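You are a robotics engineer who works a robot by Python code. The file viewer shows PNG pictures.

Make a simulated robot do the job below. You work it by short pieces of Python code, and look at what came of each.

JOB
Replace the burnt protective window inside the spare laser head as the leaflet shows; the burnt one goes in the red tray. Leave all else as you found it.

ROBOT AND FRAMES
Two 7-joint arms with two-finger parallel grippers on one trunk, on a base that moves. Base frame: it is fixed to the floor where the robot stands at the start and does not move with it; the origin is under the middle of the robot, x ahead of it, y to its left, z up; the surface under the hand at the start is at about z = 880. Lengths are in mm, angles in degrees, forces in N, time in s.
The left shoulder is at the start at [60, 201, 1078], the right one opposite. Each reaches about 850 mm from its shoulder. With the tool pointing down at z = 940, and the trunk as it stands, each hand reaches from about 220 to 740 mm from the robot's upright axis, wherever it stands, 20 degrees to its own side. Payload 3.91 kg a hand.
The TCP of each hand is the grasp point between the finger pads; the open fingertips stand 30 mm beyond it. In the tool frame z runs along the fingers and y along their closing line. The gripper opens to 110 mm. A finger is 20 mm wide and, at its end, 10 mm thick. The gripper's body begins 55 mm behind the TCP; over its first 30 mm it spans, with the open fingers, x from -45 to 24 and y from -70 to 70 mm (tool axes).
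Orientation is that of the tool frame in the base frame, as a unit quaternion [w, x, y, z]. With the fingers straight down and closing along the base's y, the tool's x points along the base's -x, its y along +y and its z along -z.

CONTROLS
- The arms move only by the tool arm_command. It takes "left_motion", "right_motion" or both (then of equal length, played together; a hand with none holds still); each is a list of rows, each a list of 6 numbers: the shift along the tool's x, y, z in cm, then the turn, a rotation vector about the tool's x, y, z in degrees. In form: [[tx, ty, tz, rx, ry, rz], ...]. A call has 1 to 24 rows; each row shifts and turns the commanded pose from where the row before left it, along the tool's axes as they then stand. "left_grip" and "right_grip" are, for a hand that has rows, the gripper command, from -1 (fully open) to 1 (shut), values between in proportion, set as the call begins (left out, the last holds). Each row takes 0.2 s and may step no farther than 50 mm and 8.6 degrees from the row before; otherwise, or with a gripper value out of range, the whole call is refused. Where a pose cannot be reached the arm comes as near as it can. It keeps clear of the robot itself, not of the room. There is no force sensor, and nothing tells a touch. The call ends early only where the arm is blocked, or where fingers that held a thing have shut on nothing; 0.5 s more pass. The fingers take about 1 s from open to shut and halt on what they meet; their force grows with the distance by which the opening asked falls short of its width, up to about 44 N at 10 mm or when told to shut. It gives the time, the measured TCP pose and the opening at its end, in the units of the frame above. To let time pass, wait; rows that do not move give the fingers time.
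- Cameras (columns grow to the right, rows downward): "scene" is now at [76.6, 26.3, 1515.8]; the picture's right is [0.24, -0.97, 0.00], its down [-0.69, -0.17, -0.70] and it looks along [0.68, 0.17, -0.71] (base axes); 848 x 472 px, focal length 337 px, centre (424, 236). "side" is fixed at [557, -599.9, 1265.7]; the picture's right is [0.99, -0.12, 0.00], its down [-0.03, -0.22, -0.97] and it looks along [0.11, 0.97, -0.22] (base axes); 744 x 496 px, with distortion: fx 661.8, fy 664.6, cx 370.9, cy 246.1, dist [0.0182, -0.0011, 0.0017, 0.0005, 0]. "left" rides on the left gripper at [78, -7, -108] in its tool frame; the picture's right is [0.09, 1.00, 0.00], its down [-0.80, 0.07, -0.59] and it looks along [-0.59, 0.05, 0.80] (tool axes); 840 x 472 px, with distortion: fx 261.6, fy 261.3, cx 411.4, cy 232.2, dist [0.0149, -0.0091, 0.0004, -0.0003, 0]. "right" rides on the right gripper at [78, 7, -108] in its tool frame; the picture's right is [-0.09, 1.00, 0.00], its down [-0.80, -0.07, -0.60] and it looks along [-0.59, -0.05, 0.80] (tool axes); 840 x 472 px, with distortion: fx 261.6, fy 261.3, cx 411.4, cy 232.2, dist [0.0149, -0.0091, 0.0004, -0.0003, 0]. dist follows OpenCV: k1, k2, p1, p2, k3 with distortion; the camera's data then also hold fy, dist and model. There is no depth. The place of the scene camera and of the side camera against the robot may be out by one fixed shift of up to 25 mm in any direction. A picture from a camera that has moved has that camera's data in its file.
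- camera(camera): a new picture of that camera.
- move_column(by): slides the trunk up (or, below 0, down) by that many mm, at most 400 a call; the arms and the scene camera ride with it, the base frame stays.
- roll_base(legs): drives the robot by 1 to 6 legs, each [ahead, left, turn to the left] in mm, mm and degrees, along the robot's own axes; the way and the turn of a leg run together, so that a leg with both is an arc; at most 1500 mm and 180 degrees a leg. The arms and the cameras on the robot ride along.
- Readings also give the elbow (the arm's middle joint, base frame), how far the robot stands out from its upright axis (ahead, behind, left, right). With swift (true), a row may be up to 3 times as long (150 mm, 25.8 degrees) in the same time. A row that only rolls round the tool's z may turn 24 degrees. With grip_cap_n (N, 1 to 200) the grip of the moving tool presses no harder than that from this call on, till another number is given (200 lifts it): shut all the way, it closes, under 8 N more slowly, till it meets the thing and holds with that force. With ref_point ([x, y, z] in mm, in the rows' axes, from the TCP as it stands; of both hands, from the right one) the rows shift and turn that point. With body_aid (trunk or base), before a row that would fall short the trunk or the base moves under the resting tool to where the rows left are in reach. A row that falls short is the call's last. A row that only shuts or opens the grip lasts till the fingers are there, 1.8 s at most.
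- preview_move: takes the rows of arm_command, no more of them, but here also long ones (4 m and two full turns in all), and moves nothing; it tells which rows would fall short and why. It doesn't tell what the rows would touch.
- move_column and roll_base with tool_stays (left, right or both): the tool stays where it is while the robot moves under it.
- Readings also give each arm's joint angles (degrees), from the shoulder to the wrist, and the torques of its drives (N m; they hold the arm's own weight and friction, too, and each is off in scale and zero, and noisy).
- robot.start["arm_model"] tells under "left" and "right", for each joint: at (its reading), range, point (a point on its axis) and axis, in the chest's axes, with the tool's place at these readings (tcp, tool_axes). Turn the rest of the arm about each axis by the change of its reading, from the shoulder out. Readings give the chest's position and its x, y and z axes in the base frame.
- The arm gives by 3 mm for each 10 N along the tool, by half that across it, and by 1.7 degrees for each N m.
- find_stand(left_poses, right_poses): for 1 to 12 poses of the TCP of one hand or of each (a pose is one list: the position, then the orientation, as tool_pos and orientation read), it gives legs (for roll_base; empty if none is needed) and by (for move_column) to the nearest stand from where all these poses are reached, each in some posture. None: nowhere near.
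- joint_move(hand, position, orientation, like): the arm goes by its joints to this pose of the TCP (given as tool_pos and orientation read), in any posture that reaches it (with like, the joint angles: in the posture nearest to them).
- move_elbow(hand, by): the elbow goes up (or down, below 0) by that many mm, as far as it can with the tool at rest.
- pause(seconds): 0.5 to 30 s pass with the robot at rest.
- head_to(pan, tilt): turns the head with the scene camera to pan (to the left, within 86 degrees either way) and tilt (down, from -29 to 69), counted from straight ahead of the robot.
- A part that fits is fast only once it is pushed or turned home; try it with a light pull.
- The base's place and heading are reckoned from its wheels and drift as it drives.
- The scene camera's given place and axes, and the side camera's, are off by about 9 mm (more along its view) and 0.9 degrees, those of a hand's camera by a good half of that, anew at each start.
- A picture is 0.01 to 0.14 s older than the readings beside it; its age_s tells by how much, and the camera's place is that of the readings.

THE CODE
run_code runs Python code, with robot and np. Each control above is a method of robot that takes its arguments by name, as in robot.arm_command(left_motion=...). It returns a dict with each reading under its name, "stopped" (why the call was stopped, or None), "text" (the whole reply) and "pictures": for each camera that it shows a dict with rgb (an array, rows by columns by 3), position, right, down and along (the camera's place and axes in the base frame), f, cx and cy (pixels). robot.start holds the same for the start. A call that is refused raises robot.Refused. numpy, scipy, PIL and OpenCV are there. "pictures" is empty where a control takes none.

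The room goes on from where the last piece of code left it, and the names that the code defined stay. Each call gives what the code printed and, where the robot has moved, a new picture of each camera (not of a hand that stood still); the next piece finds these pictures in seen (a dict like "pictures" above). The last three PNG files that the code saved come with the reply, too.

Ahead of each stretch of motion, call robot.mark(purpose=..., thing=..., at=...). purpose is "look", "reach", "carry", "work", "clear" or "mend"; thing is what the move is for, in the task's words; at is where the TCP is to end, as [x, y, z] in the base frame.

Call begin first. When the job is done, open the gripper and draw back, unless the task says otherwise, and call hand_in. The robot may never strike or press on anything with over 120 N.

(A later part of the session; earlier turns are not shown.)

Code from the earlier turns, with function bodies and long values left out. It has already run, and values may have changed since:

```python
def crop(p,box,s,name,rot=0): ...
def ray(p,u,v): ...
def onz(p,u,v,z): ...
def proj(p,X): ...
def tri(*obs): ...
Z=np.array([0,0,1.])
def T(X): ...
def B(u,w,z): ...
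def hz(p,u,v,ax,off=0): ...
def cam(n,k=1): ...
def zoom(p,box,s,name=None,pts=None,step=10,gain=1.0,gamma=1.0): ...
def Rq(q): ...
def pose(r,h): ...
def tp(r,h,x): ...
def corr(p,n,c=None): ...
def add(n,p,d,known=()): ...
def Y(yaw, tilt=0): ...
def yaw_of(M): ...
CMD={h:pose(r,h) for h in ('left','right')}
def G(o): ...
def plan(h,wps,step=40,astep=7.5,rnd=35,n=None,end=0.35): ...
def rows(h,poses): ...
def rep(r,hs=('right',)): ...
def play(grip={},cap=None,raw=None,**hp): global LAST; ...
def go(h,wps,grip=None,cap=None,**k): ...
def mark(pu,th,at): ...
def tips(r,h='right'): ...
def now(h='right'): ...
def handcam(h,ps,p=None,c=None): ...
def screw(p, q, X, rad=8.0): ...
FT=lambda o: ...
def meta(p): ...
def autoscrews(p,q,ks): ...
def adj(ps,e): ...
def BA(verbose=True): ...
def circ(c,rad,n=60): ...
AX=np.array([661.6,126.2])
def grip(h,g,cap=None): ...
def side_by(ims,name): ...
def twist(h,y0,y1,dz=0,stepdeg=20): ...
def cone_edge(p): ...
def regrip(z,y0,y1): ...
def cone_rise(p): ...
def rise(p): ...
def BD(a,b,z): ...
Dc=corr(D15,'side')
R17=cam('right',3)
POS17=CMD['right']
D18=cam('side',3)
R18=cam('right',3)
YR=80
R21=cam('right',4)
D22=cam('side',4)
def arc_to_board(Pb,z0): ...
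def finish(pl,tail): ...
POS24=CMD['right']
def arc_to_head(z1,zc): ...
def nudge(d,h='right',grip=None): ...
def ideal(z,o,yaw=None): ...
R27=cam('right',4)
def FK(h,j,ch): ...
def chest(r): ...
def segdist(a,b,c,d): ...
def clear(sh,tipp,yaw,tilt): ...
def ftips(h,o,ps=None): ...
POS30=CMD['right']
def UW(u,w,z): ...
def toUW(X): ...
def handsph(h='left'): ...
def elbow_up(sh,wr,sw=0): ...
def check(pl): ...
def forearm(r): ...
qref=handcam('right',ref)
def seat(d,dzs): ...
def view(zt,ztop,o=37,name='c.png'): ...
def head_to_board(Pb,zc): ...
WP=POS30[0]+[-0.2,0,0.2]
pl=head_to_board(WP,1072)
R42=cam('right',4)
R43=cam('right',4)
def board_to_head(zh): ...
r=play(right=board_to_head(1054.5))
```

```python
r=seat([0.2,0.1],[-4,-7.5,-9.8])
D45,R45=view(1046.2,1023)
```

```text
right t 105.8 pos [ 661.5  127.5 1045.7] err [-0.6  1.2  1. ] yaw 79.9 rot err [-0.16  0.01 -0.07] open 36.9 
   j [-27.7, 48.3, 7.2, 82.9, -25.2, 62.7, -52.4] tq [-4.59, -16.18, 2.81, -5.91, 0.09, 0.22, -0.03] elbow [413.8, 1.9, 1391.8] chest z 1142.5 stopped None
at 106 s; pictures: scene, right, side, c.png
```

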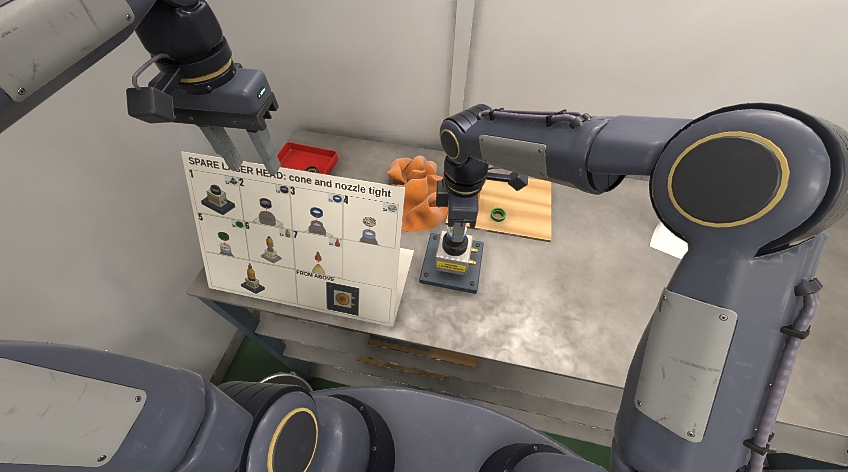

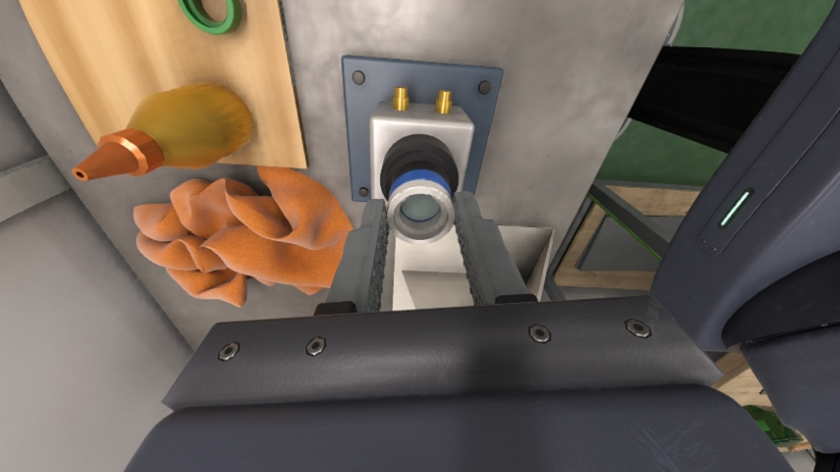

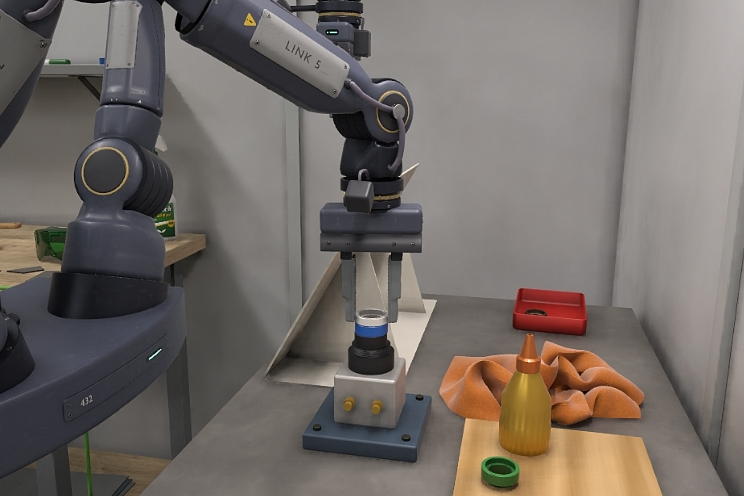

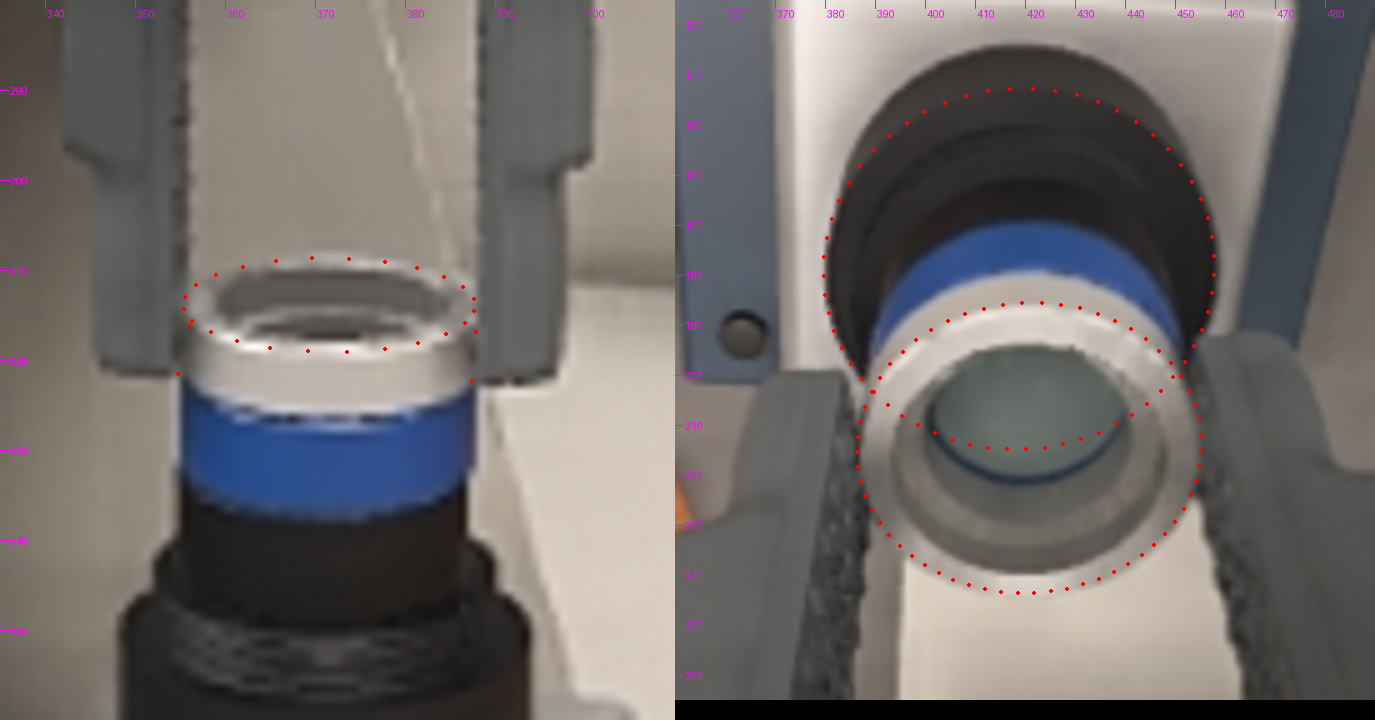

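```python
mark('clear','white ring',[*AX,1080])
r=nudge([-0.2,0,-1.0],grip=G(50))
if r['right_opening']<44: r=grip('right',G(50))
D46,R46=view(1045.5,1023,50,'a.png')
GP=POS24[0]+[-0.5,0.8,0.2]
mark('reach','green ring',GP)
r=play(right=head_to_board(GP,1081))
R47=cam('right',4);D47=cam('side',4)
side_by([zoom(p,(360,150,480,270),5,None,proj(qref,circ([0,0,-32.3+10.3],18.6))) for p in (R21,R47)],'b.png')
side_by([zoom(p,(340,295,405,360),10) for p in (D22,D47)],'c.png')
```

```text
right t 106.5 pos [ 663.3  127.  1046. ] err [1.4 0.7 2.3] yaw 79.9 rot err [-0.16  0.01 -0.07] open 49.7 
   j [-27.6, 48.5, 7.1, 82.8, -25.2, 62.7, -52.5] tq [-4.3, -16.59, 2.81, -5.48, 0.08, 0.13, -0.06] elbow [416.2, -0.2, 1394.6] chest z 1142.5 stopped None
right t 109.4 pos [777.2 -10.8 926.4] err [ 0.83 -0.38  2.2 ] yaw 79.9 rot err [-0.16  0.01 -0.07] open 49.7 
   j [-11.3, 71.4, 4.9, 51.3, -27.2, 64.6, -73.3] tq [-6.48, -20.97, 2.52, -5.55, 0.08, 0.12, -0.03] elbow [494.8, -42.9, 1264.3] chest z 1142.5 stopped None
at 109 s; pictures: scene, right, side, a.png, b.png, c.png
```

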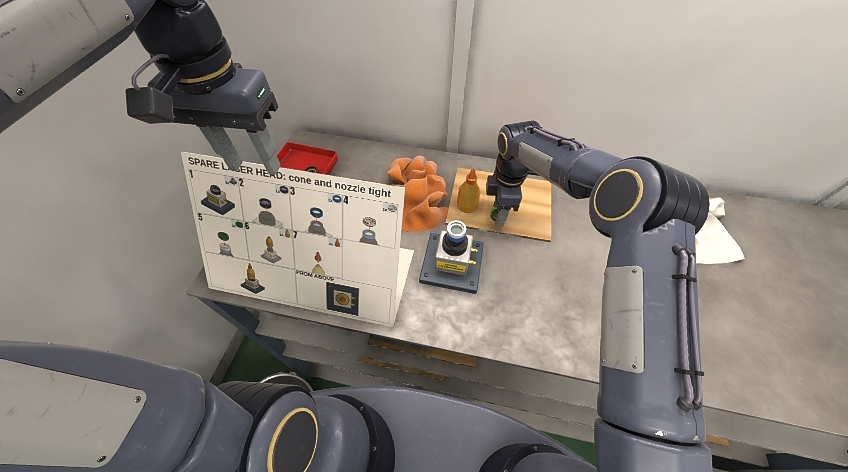

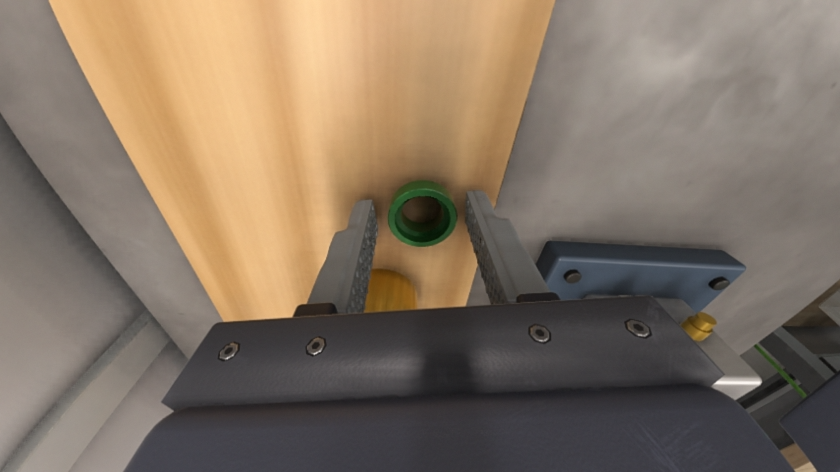

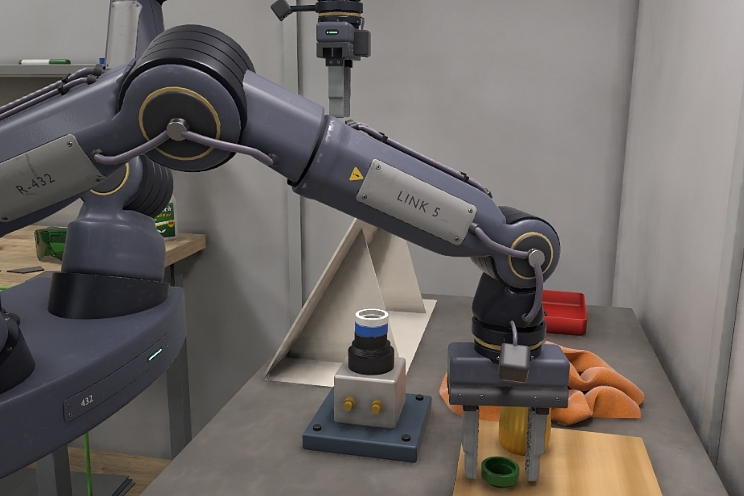

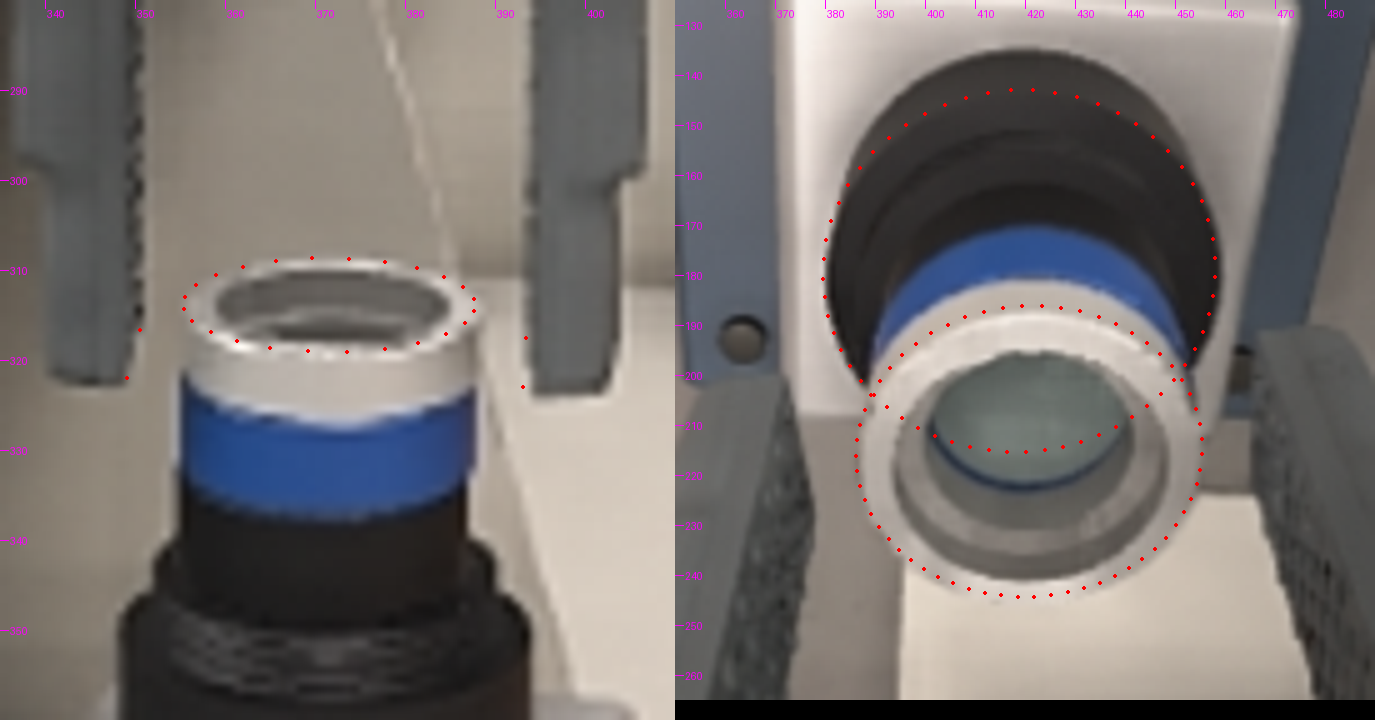

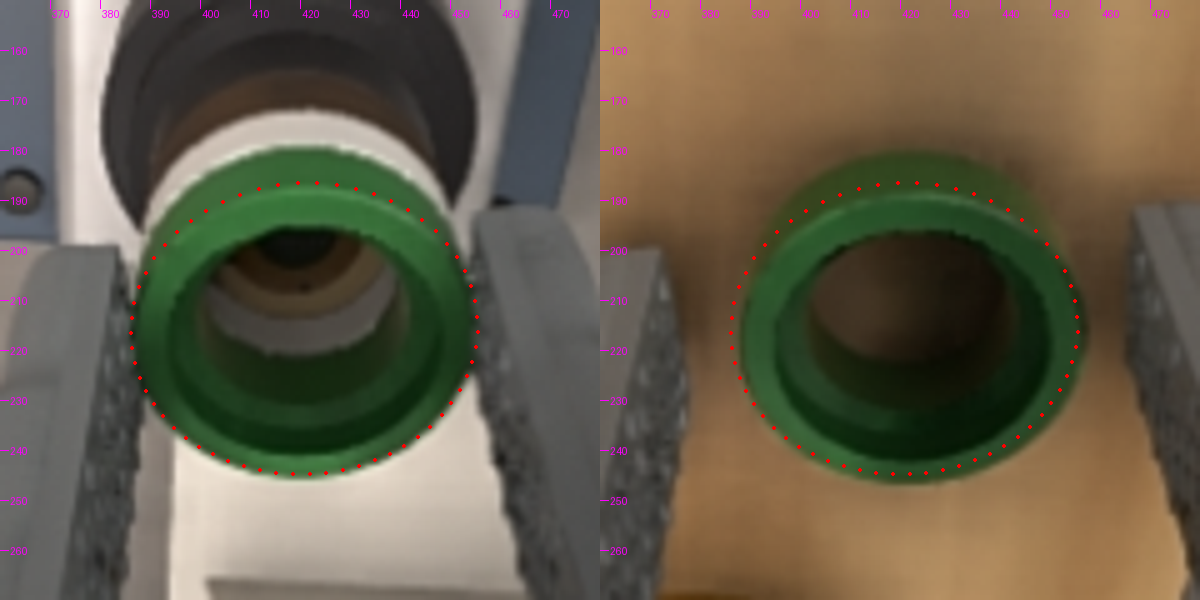

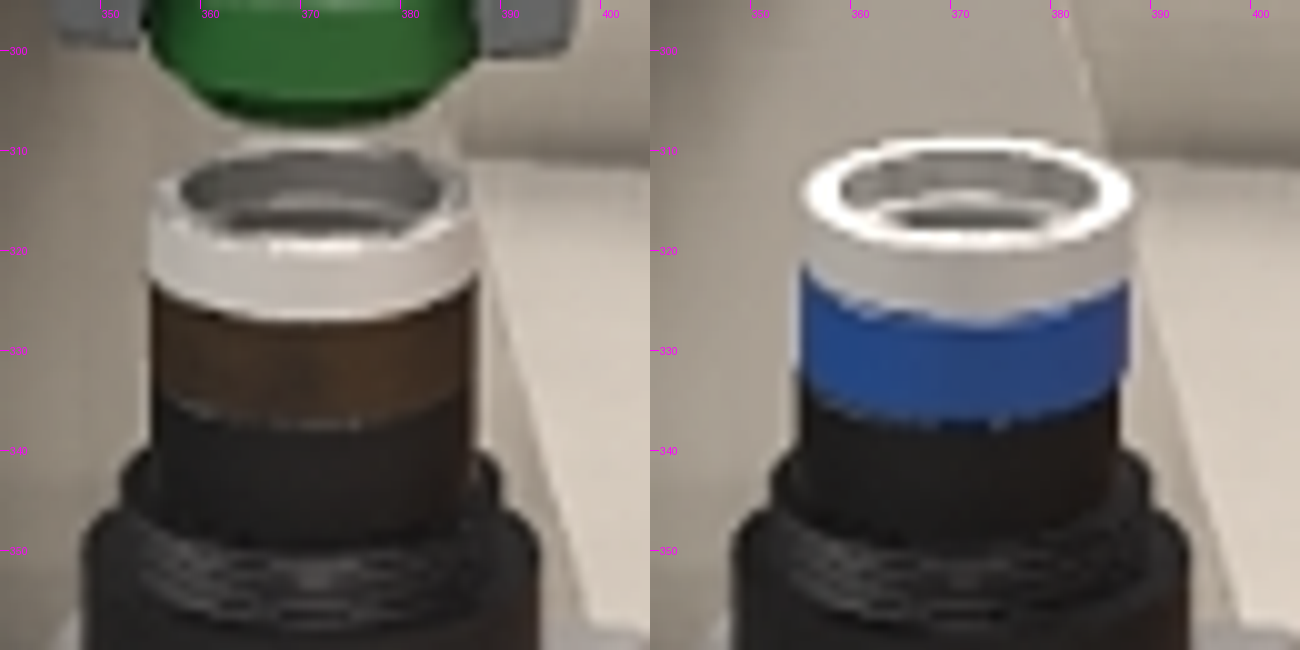

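```python
r=play(grip={'right':1.0},cap=18,right=[(CMD['right'][0]+[-0.4,0.8,0],Y(YR))])
if r['right_opening']>38.5: r=grip('right',1.0,cap=18)
R48=cam('right',4)
mark('carry','green ring',[*AX,1055])
r=play(right=board_to_head(1063.5))
D49,R49=view(1064,1023)
zoom(R48,(360,150,480,270),5,'b.png',proj(qref,circ([0,0,-32.3+10.3],18.6)))
```

```text
right t 110.7 pos [776.   -8.8 925.9] err [0.03 0.82 1.7 ] yaw 80.0 rot err [-0.32  0.03  0.02] open 37.1 
   j [-11.4, 71.3, 4.8, 51.7, -27.2, 64.3, -73.1] tq [-6.22, -20.89, 2.6, -5.88, 0.16, 0.2, -0.1] elbow [495.2, -42.2, 1269.5] chest z 1142.5 stopped None
right t 113.6 pos [ 661.  128. 1063.] err [-0.9  1.8 -0.5] yaw 80.0 rot err [-0.32  0.03  0.02] open 36.7 
   j [-28.0, 47.0, 7.7, 81.7, -24.8, 65.4, -52.7] tq [-3.83, -15.94, 2.71, -6.16, 0.04, 0.08, -0.1] elbow [409.8, -2.0, 1400.4] chest z 1142.5 stopped None
at 114 s; pictures: scene, right, side, c.png, b.png
```

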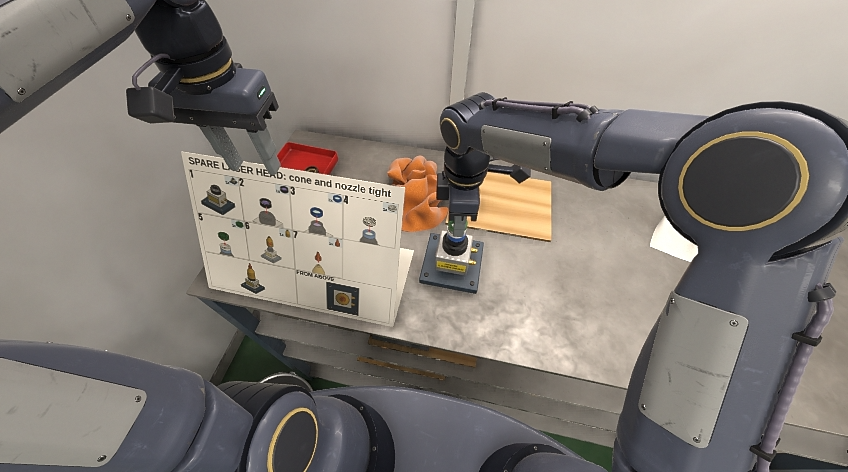

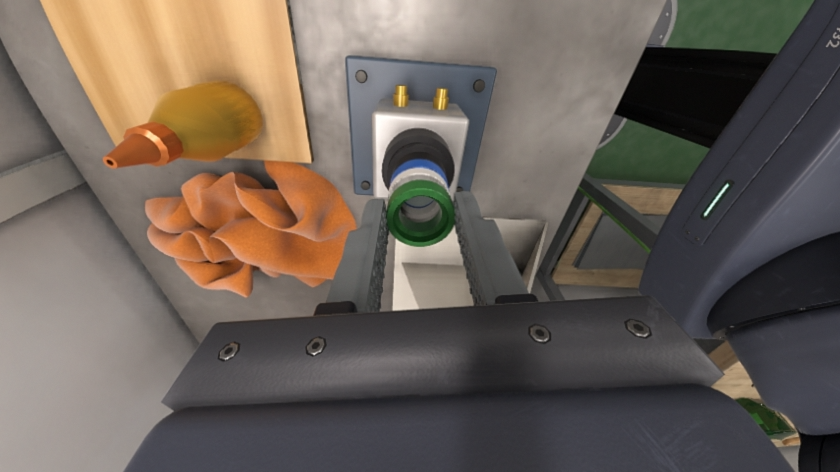

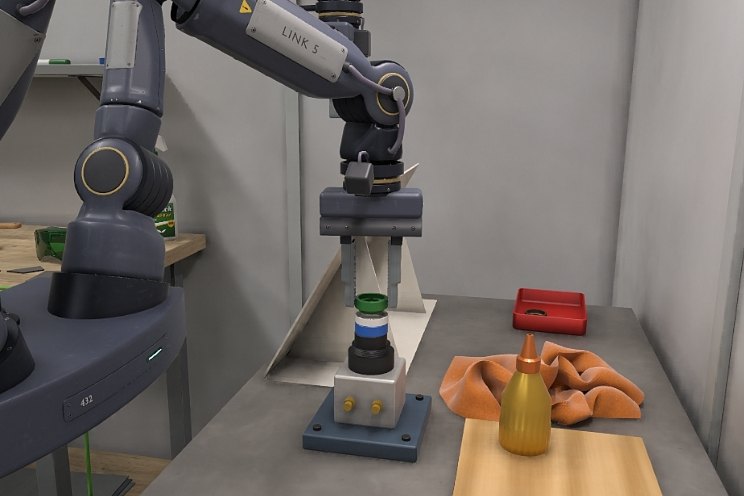

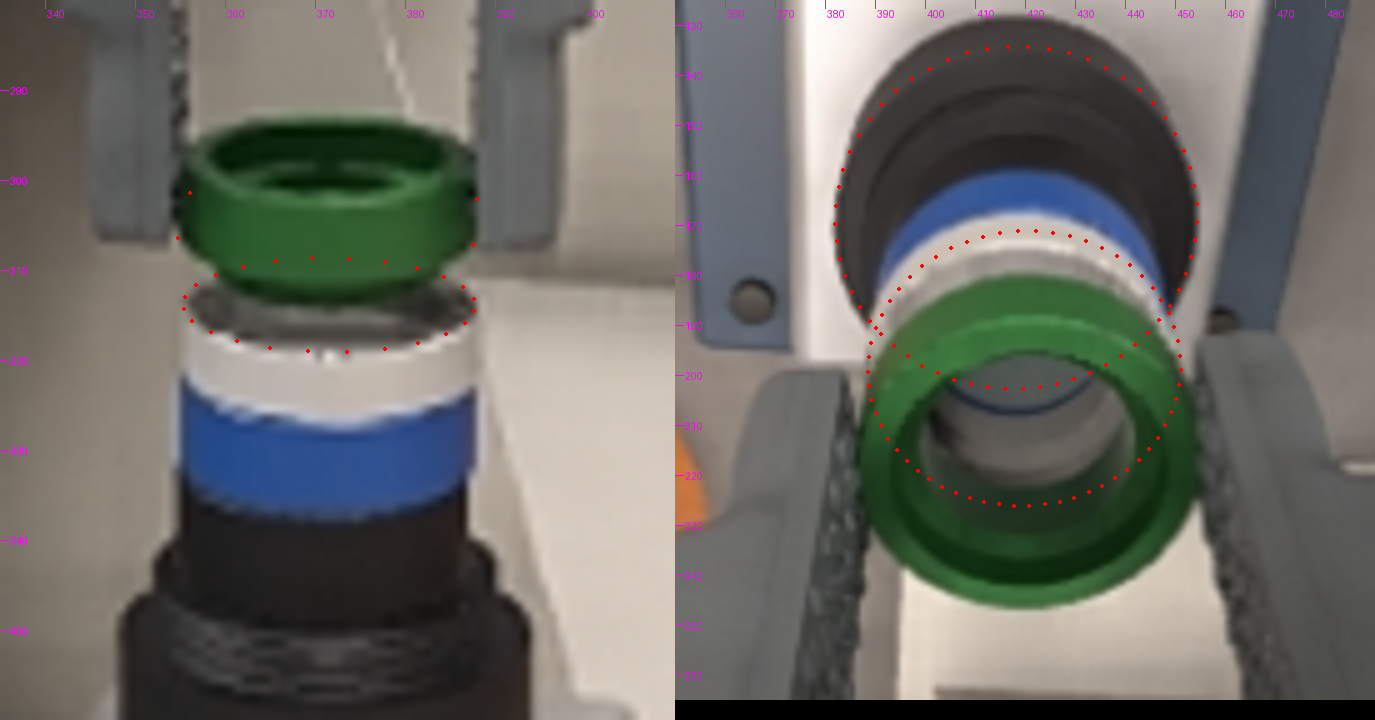

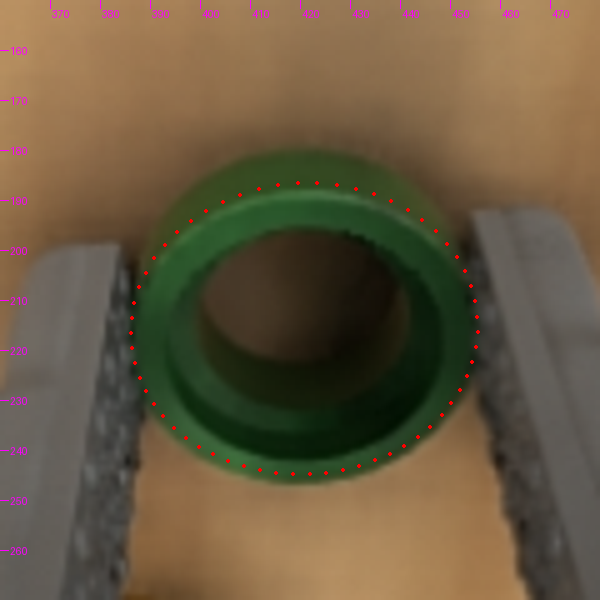

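```python
r=seat([0.1,-0.2],[-4,-7.5,-9.8])
D50,R50=view(1055.1,1033.3)
```

```text
right t 114.4 pos [ 660.7  125.8 1054.1] err [-1.3 -0.2  0.4] yaw 80.0 rot err [-0.32  0.03  0.02] open 36.8 
   j [-27.8, 47.7, 7.5, 82.3, -25.1, 64.1, -52.5] tq [-4.34, -15.77, 2.75, -5.79, 0.09, 0.07, -0.07] elbow [409.0, 1.8, 1396.1] chest z 1142.5 stopped None
at 114 s; pictures: scene, right, side, c.png
```

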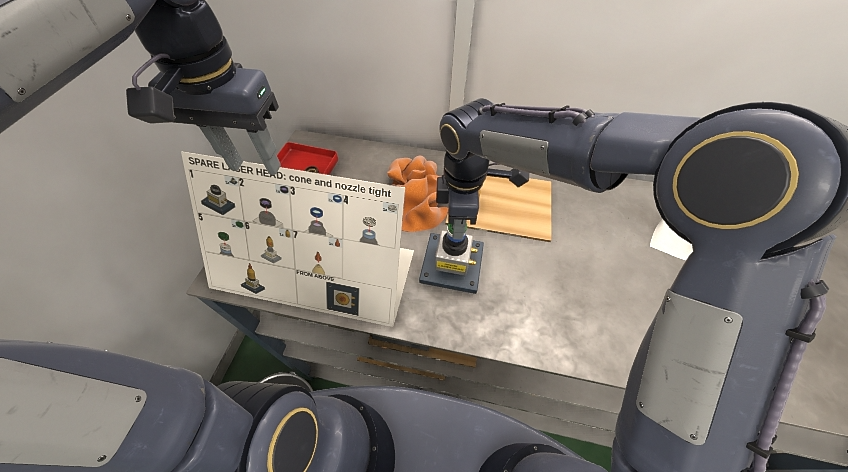

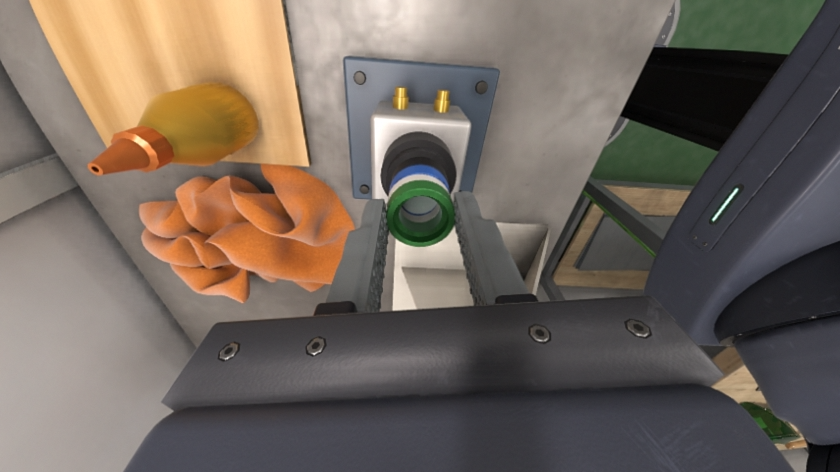

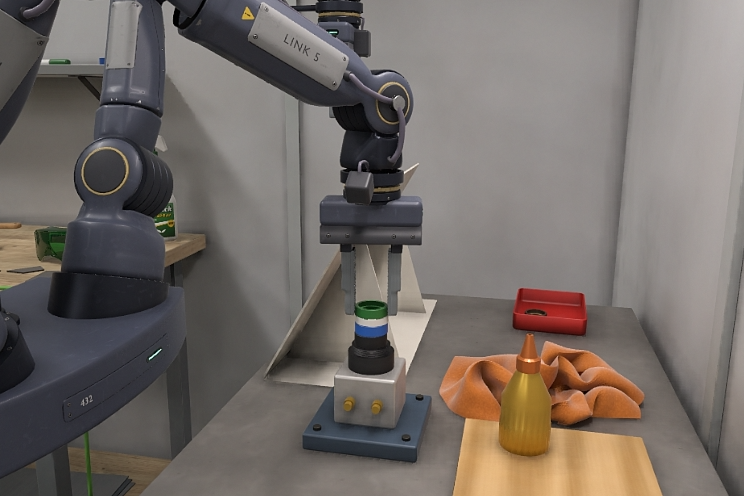

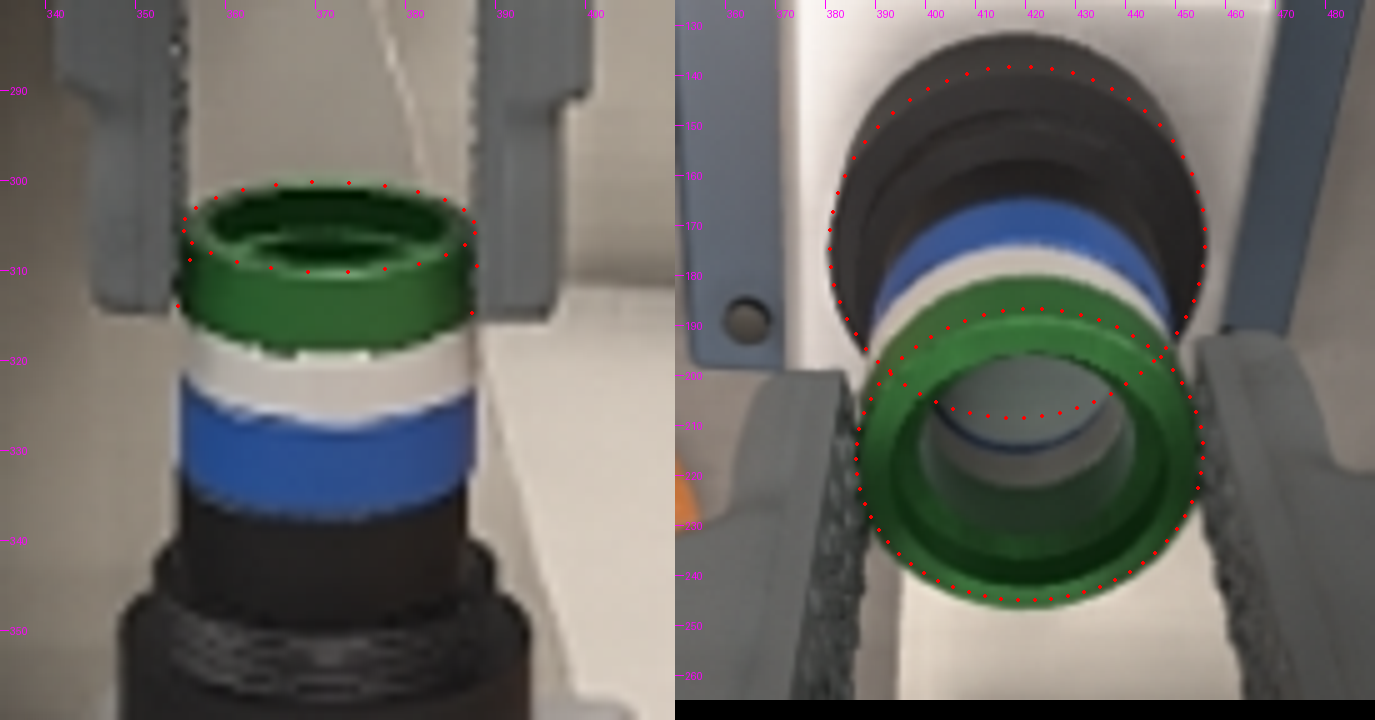

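```python
mark('clear','green ring',[*AX,1090])
r=grip('right',G(74),cap=200)
CP=POS17[0]+[-0.3,0.6,0]
mark('reach','cone',CP)
s=CMD['right'][0]
pl=finish(plan('right',[([s[0],s[1],1092],None),([CP[0],CP[1],1085],Y(110)),(CP+Z*4,None)],step=36,rnd=28),[CP]); print(np.array([p for p,_ in pl]))
r=play(right=pl)
D51=cam('side',4);R51=cam('right',4)
side_by([zoom(p,(470,320,590,470),5) for p in (D18,D51)],'a.png')
side_by([zoom(p,(350,120,500,320),3) for p in (R17,R18,R51)],'b.png')
side_by([zoom(p,(340,290,405,360),10) for p in (D18,D51)],'c.png')
```

```text
right t 115.6 pos [ 660.2  125.8 1053.6] err [-1.8 -0.2 -0.1] yaw 79.9 rot err [ 0.09  0.07 -0.14] open 73.4 
   j [-27.5, 47.5, 7.6, 82.6, -24.9, 63.8, -52.7] tq [-3.66, -16.86, 2.78, -5.92, 0.1, 0.22, -0.11] elbow [412.4, -0.0, 1398.2] chest z 1142.5 stopped None
[[ 662.    126.   1071.05]
 [ 675.06  120.66 1091.06]
 [ 706.8   107.68 1090.09]
 [ 738.89   94.55 1088.73]
 [ 770.98   81.43 1087.36]
 [ 803.     68.33 1085.93]
 [ 823.61   59.9  1072.65]
 [ 826.48   58.73 1040.93]
 [ 826.48   58.73 1006.23]
 [ 826.48   58.73  981.94]
 [ 826.48   58.73  969.8 ]
 [ 826.48   58.73  965.8 ]]
right t 118.4 pos [826.3  58.  965.3] err [-0.18 -0.73 -0.5 ] yaw 110.0 rot err [-0.09  0.07 -0.05] open 73.4 
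   j [-18.3, 82.1, 11.1, 26.4, -30.1, 80.5, -101.9] tq [-6.27, -23.22, 1.95, -5.83, 0.1, 0.13, -0.05] elbow [518.3, 14.7, 1221.1] chest z 1142.5 stopped None
at 118 s; pictures: scene, right, side, a.png, b.png, c.png
```

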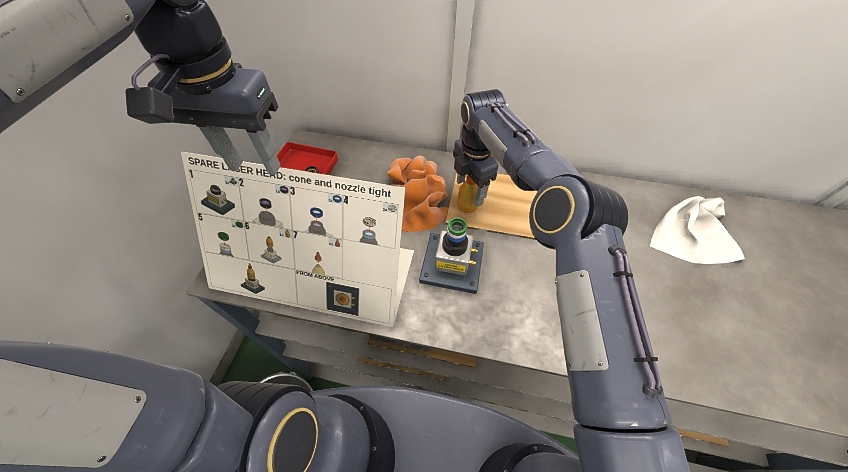

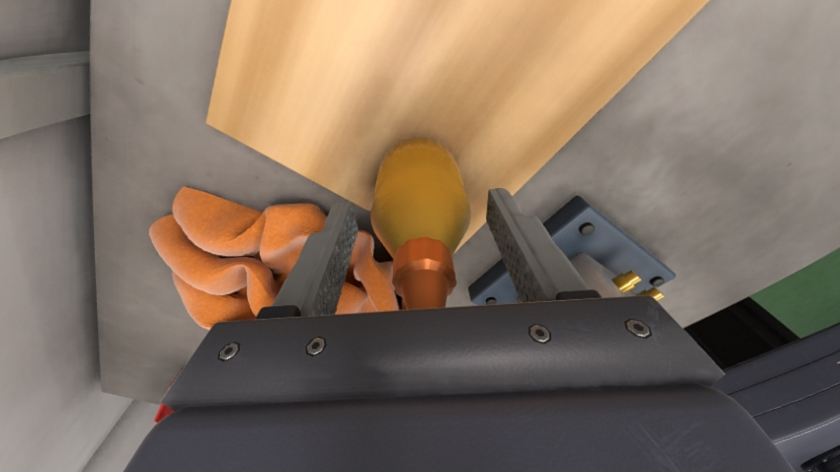

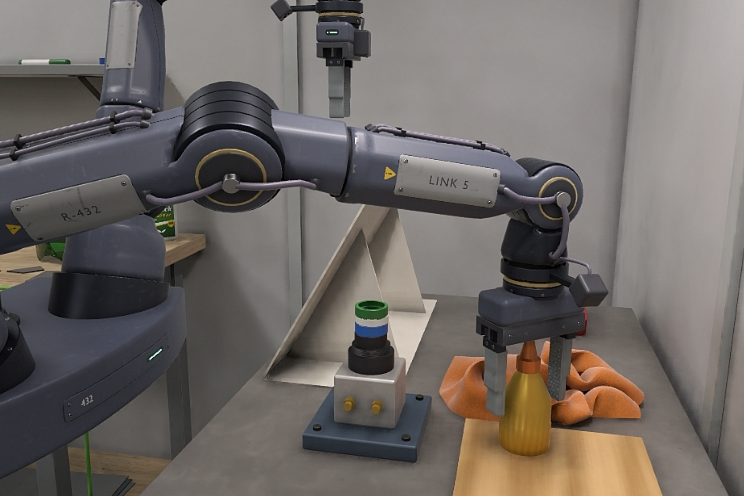

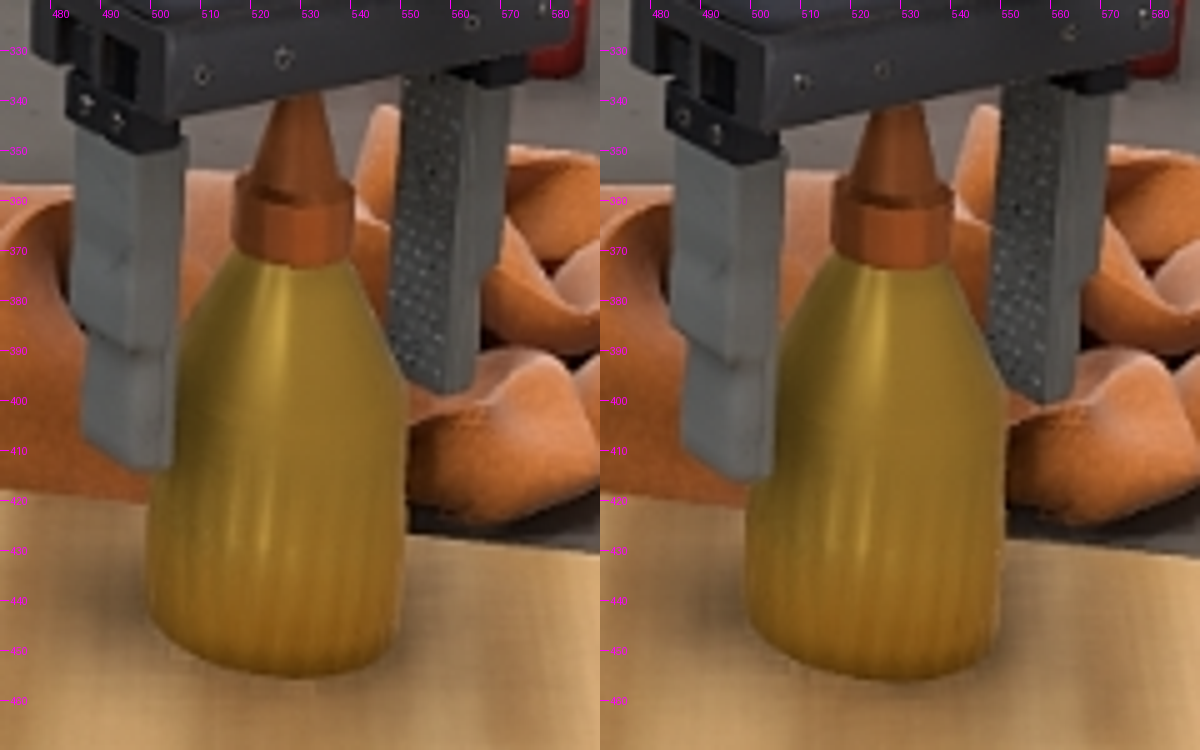

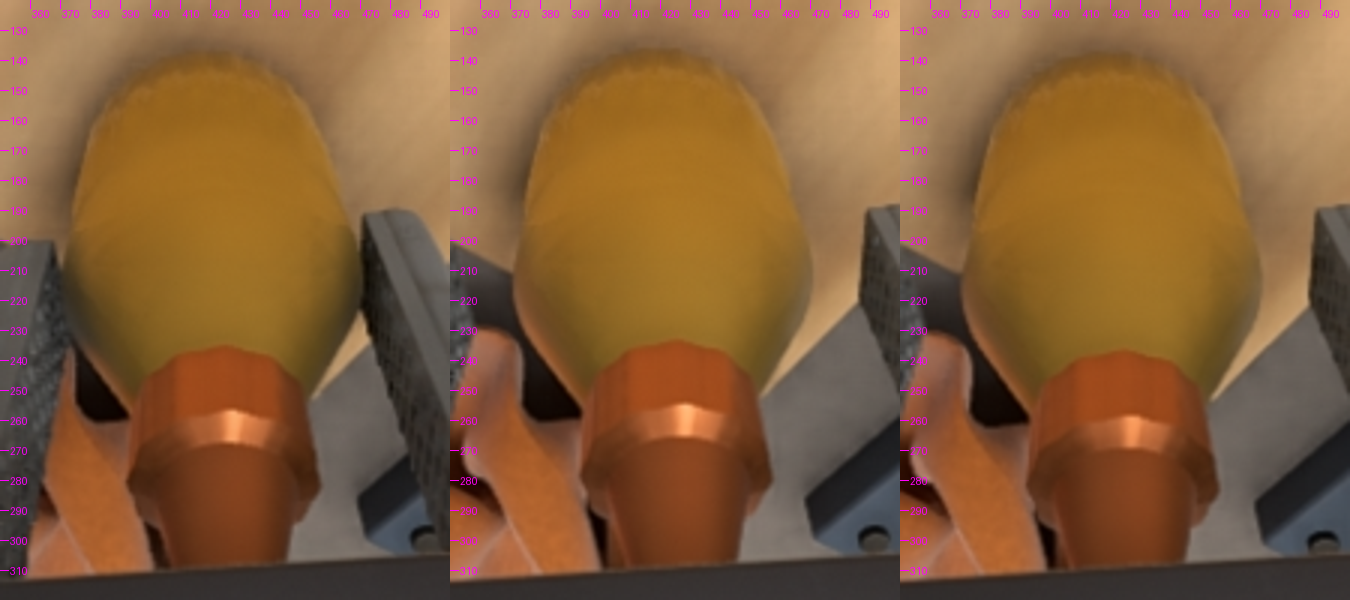

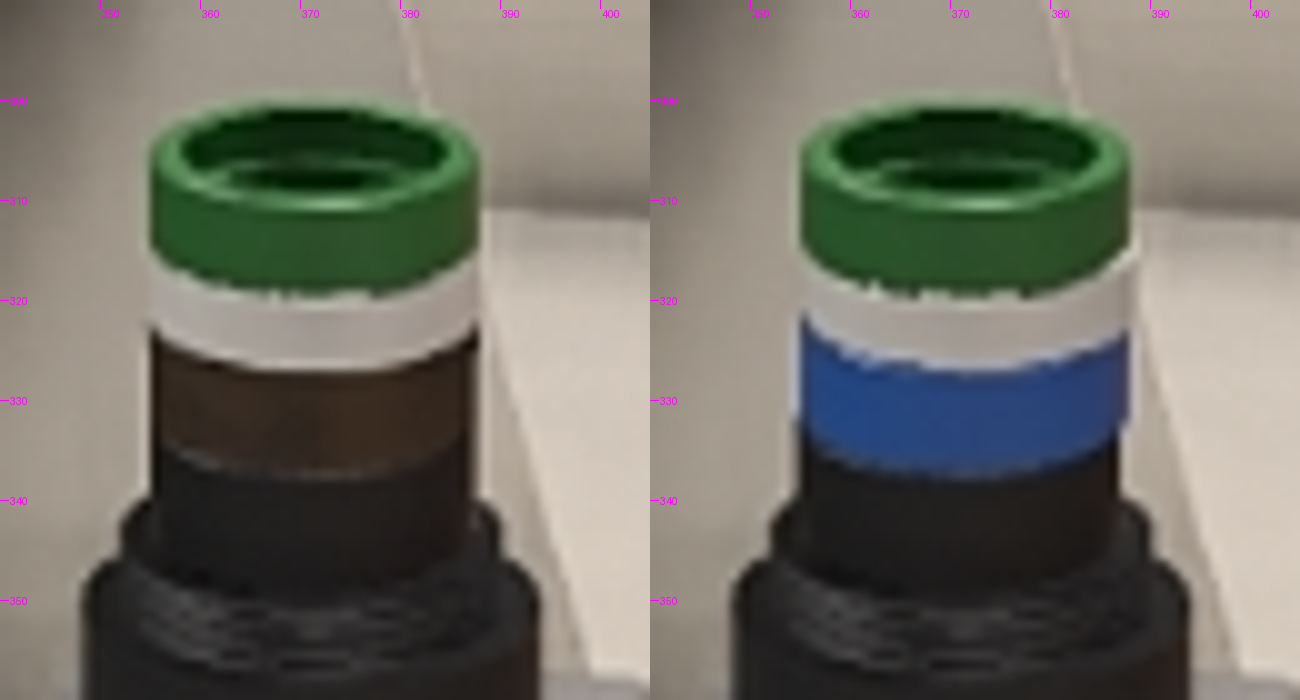

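```python
r=grip('right',1.0)
R52=cam('right',3)
mark('carry','cone',[*AX,1061])
s=CMD['right'][0]; e=np.array([AX[0]+0.2,AX[1],1134]); m=s+(e-s)*0.35; m[2]=1128
pl=finish(plan('right',[(s+Z*75,Y(120)),(m,Y(145)),(e,Y(175)),(e-Z*13,None)],step=36,astep=8,rnd=35),[e-Z*16]); print(np.array([p for p,_ in pl]))
print(robot.preview_move(right_motion=rows('right',pl))['text'])
r=play(right=pl)
def coneview(name='c.png'):
    Dn=cam('side',4);Rn=cam('right',4);Sn=cam('scene',4); zt=CMD['right'][0][2]+0.5
    q=handcam('right',(np.array([*AX,zt]),CMD['right'][1]))
    side_by([zoom(Dn,(335,260,410,380),6,None,proj(Dc,circ([*AX,zt-76.7],27.2,32))),zoom(Rn,(360,100,480,244),5,None,proj(q,np.vstack([circ([*AX,zt-76.7],27.4),circ([*AX,959.7],26.3)]))),zoom(Sn,(430,200,485,272),10,None,proj(corr(Sn,'scene'),np.vstack([circ([*AX,zt-76.7],27.2,32),circ([*AX,959.7],26.3,32)])))],name)
    return Dn,Rn
D53,R53=coneview()
```

```text
right t 119.6 pos [826.6  58.2 965.6] err [ 0.12 -0.53 -0.2 ] yaw 110.0 rot err [ 0.07  0.09 -0.05] open 54.8 
   j [-18.4, 82.2, 11.1, 26.2, -30.1, 80.7, -102.0] tq [-6.06, -22.98, 2.0, -5.96, 0.08, 0.37, -0.11] elbow [520.7, 15.9, 1222.8] chest z 1143.3 stopped None
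[[ 826.48   58.73  983.37]
 [ 825.89   58.97 1018.24]
 [ 818.11   62.16 1049.95]
 [ 801.91   68.8  1077.97]
 [ 783.85   76.2  1105.04]
 [ 762.59   84.91 1123.78]
 [ 736.45   95.61 1129.82]
 [ 708.6   107.03 1131.38]
 [ 680.74  118.44 1132.94]
 [ 662.82  125.78 1131.95]
 [ 661.8   126.2  1121.  ]
 [ 661.8   126.2  1118.  ]]
every row is in reach
right t 122.3 pos [ 660.2  126.7 1117.8] err [-1.6  0.5 -0.2] yaw 175.1 rot err [-0.   -0.11  0.07] open 54.8 
   j [-20.3, 44.8, 23.6, 77.9, -33.0, 76.2, -142.9] tq [-4.33, -18.07, 4.08, -6.19, 0.05, 0.01, -0.01] elbow [399.2, -35.0, 1394.6] chest z 1143.3 stopped None
at 122 s; pictures: scene, right, side, c.png
```

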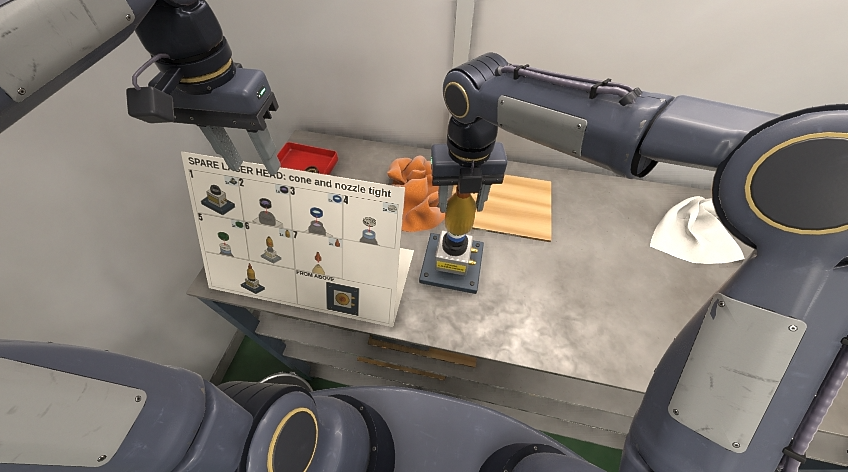

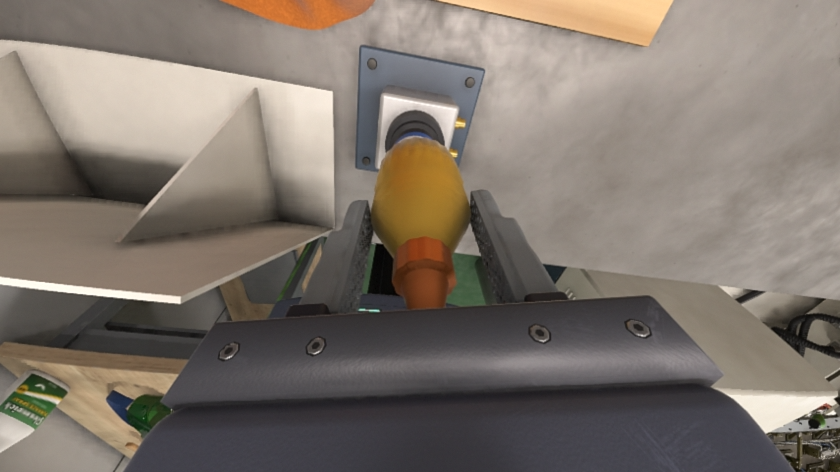

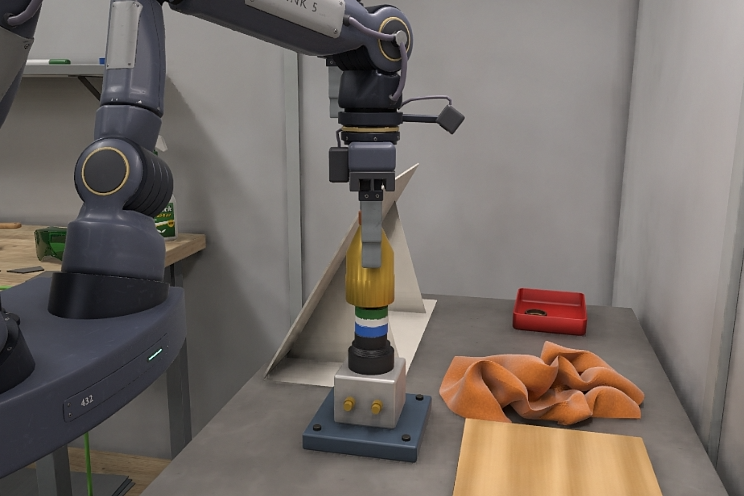

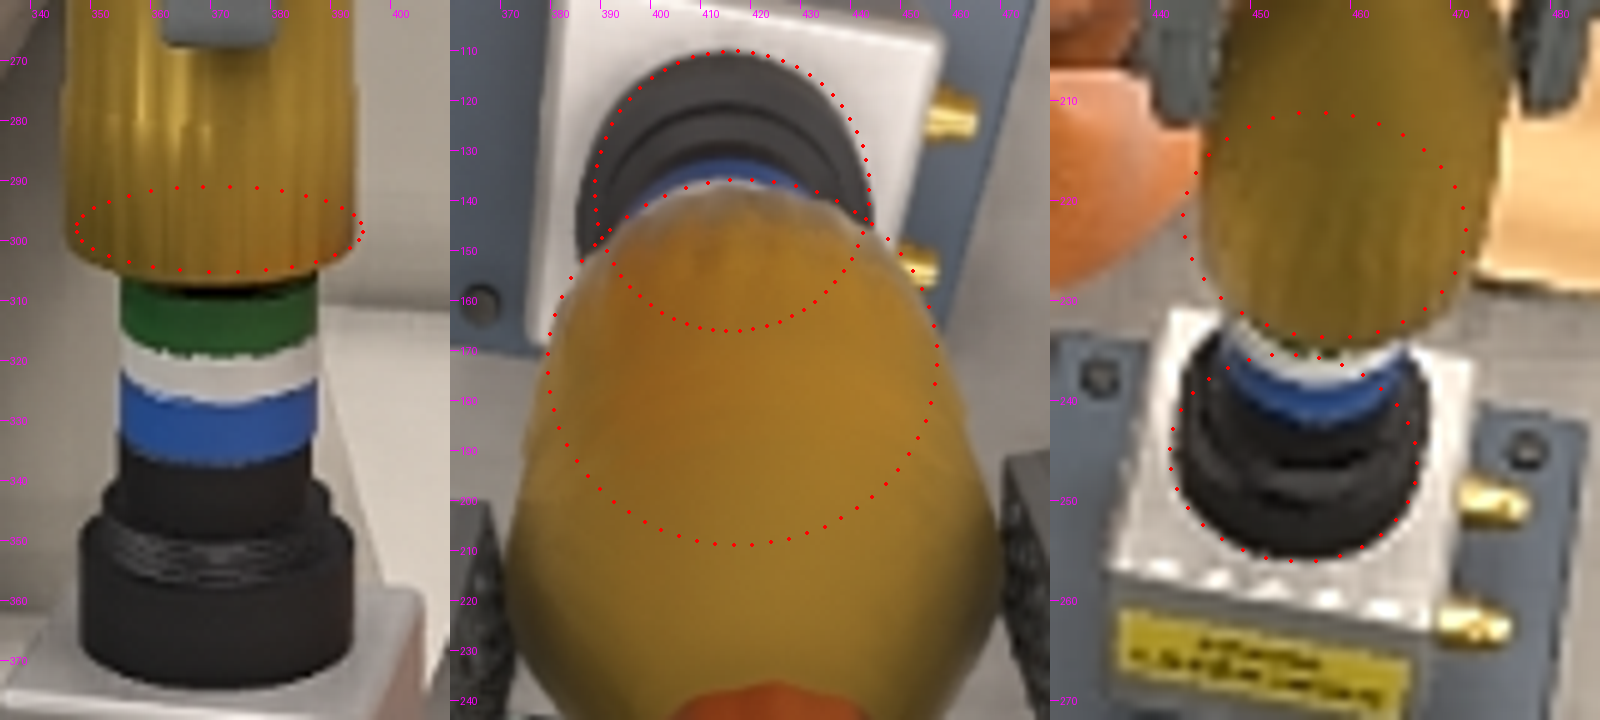

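```python
r=seat([1.2,1.0],[-2,-10,-22,-34,-43,-48])
D54,R54=coneview()
```

```text
right t 123.7 pos [ 663.   128.  1069.2] err [-0.   0.8 -0.8] yaw 175.0 rot err [-0.   -0.11 -0.04] open 54.8 
   j [-19.4, 48.3, 22.2, 81.3, -35.1, 69.6, -141.2] tq [-5.05, -17.59, 4.32, -6.44, 0.03, 0.12, -0.04] elbow [414.0, -32.7, 1381.0] chest z 1143.3 stopped None
at 124 s; pictures: scene, right, side, c.png
```

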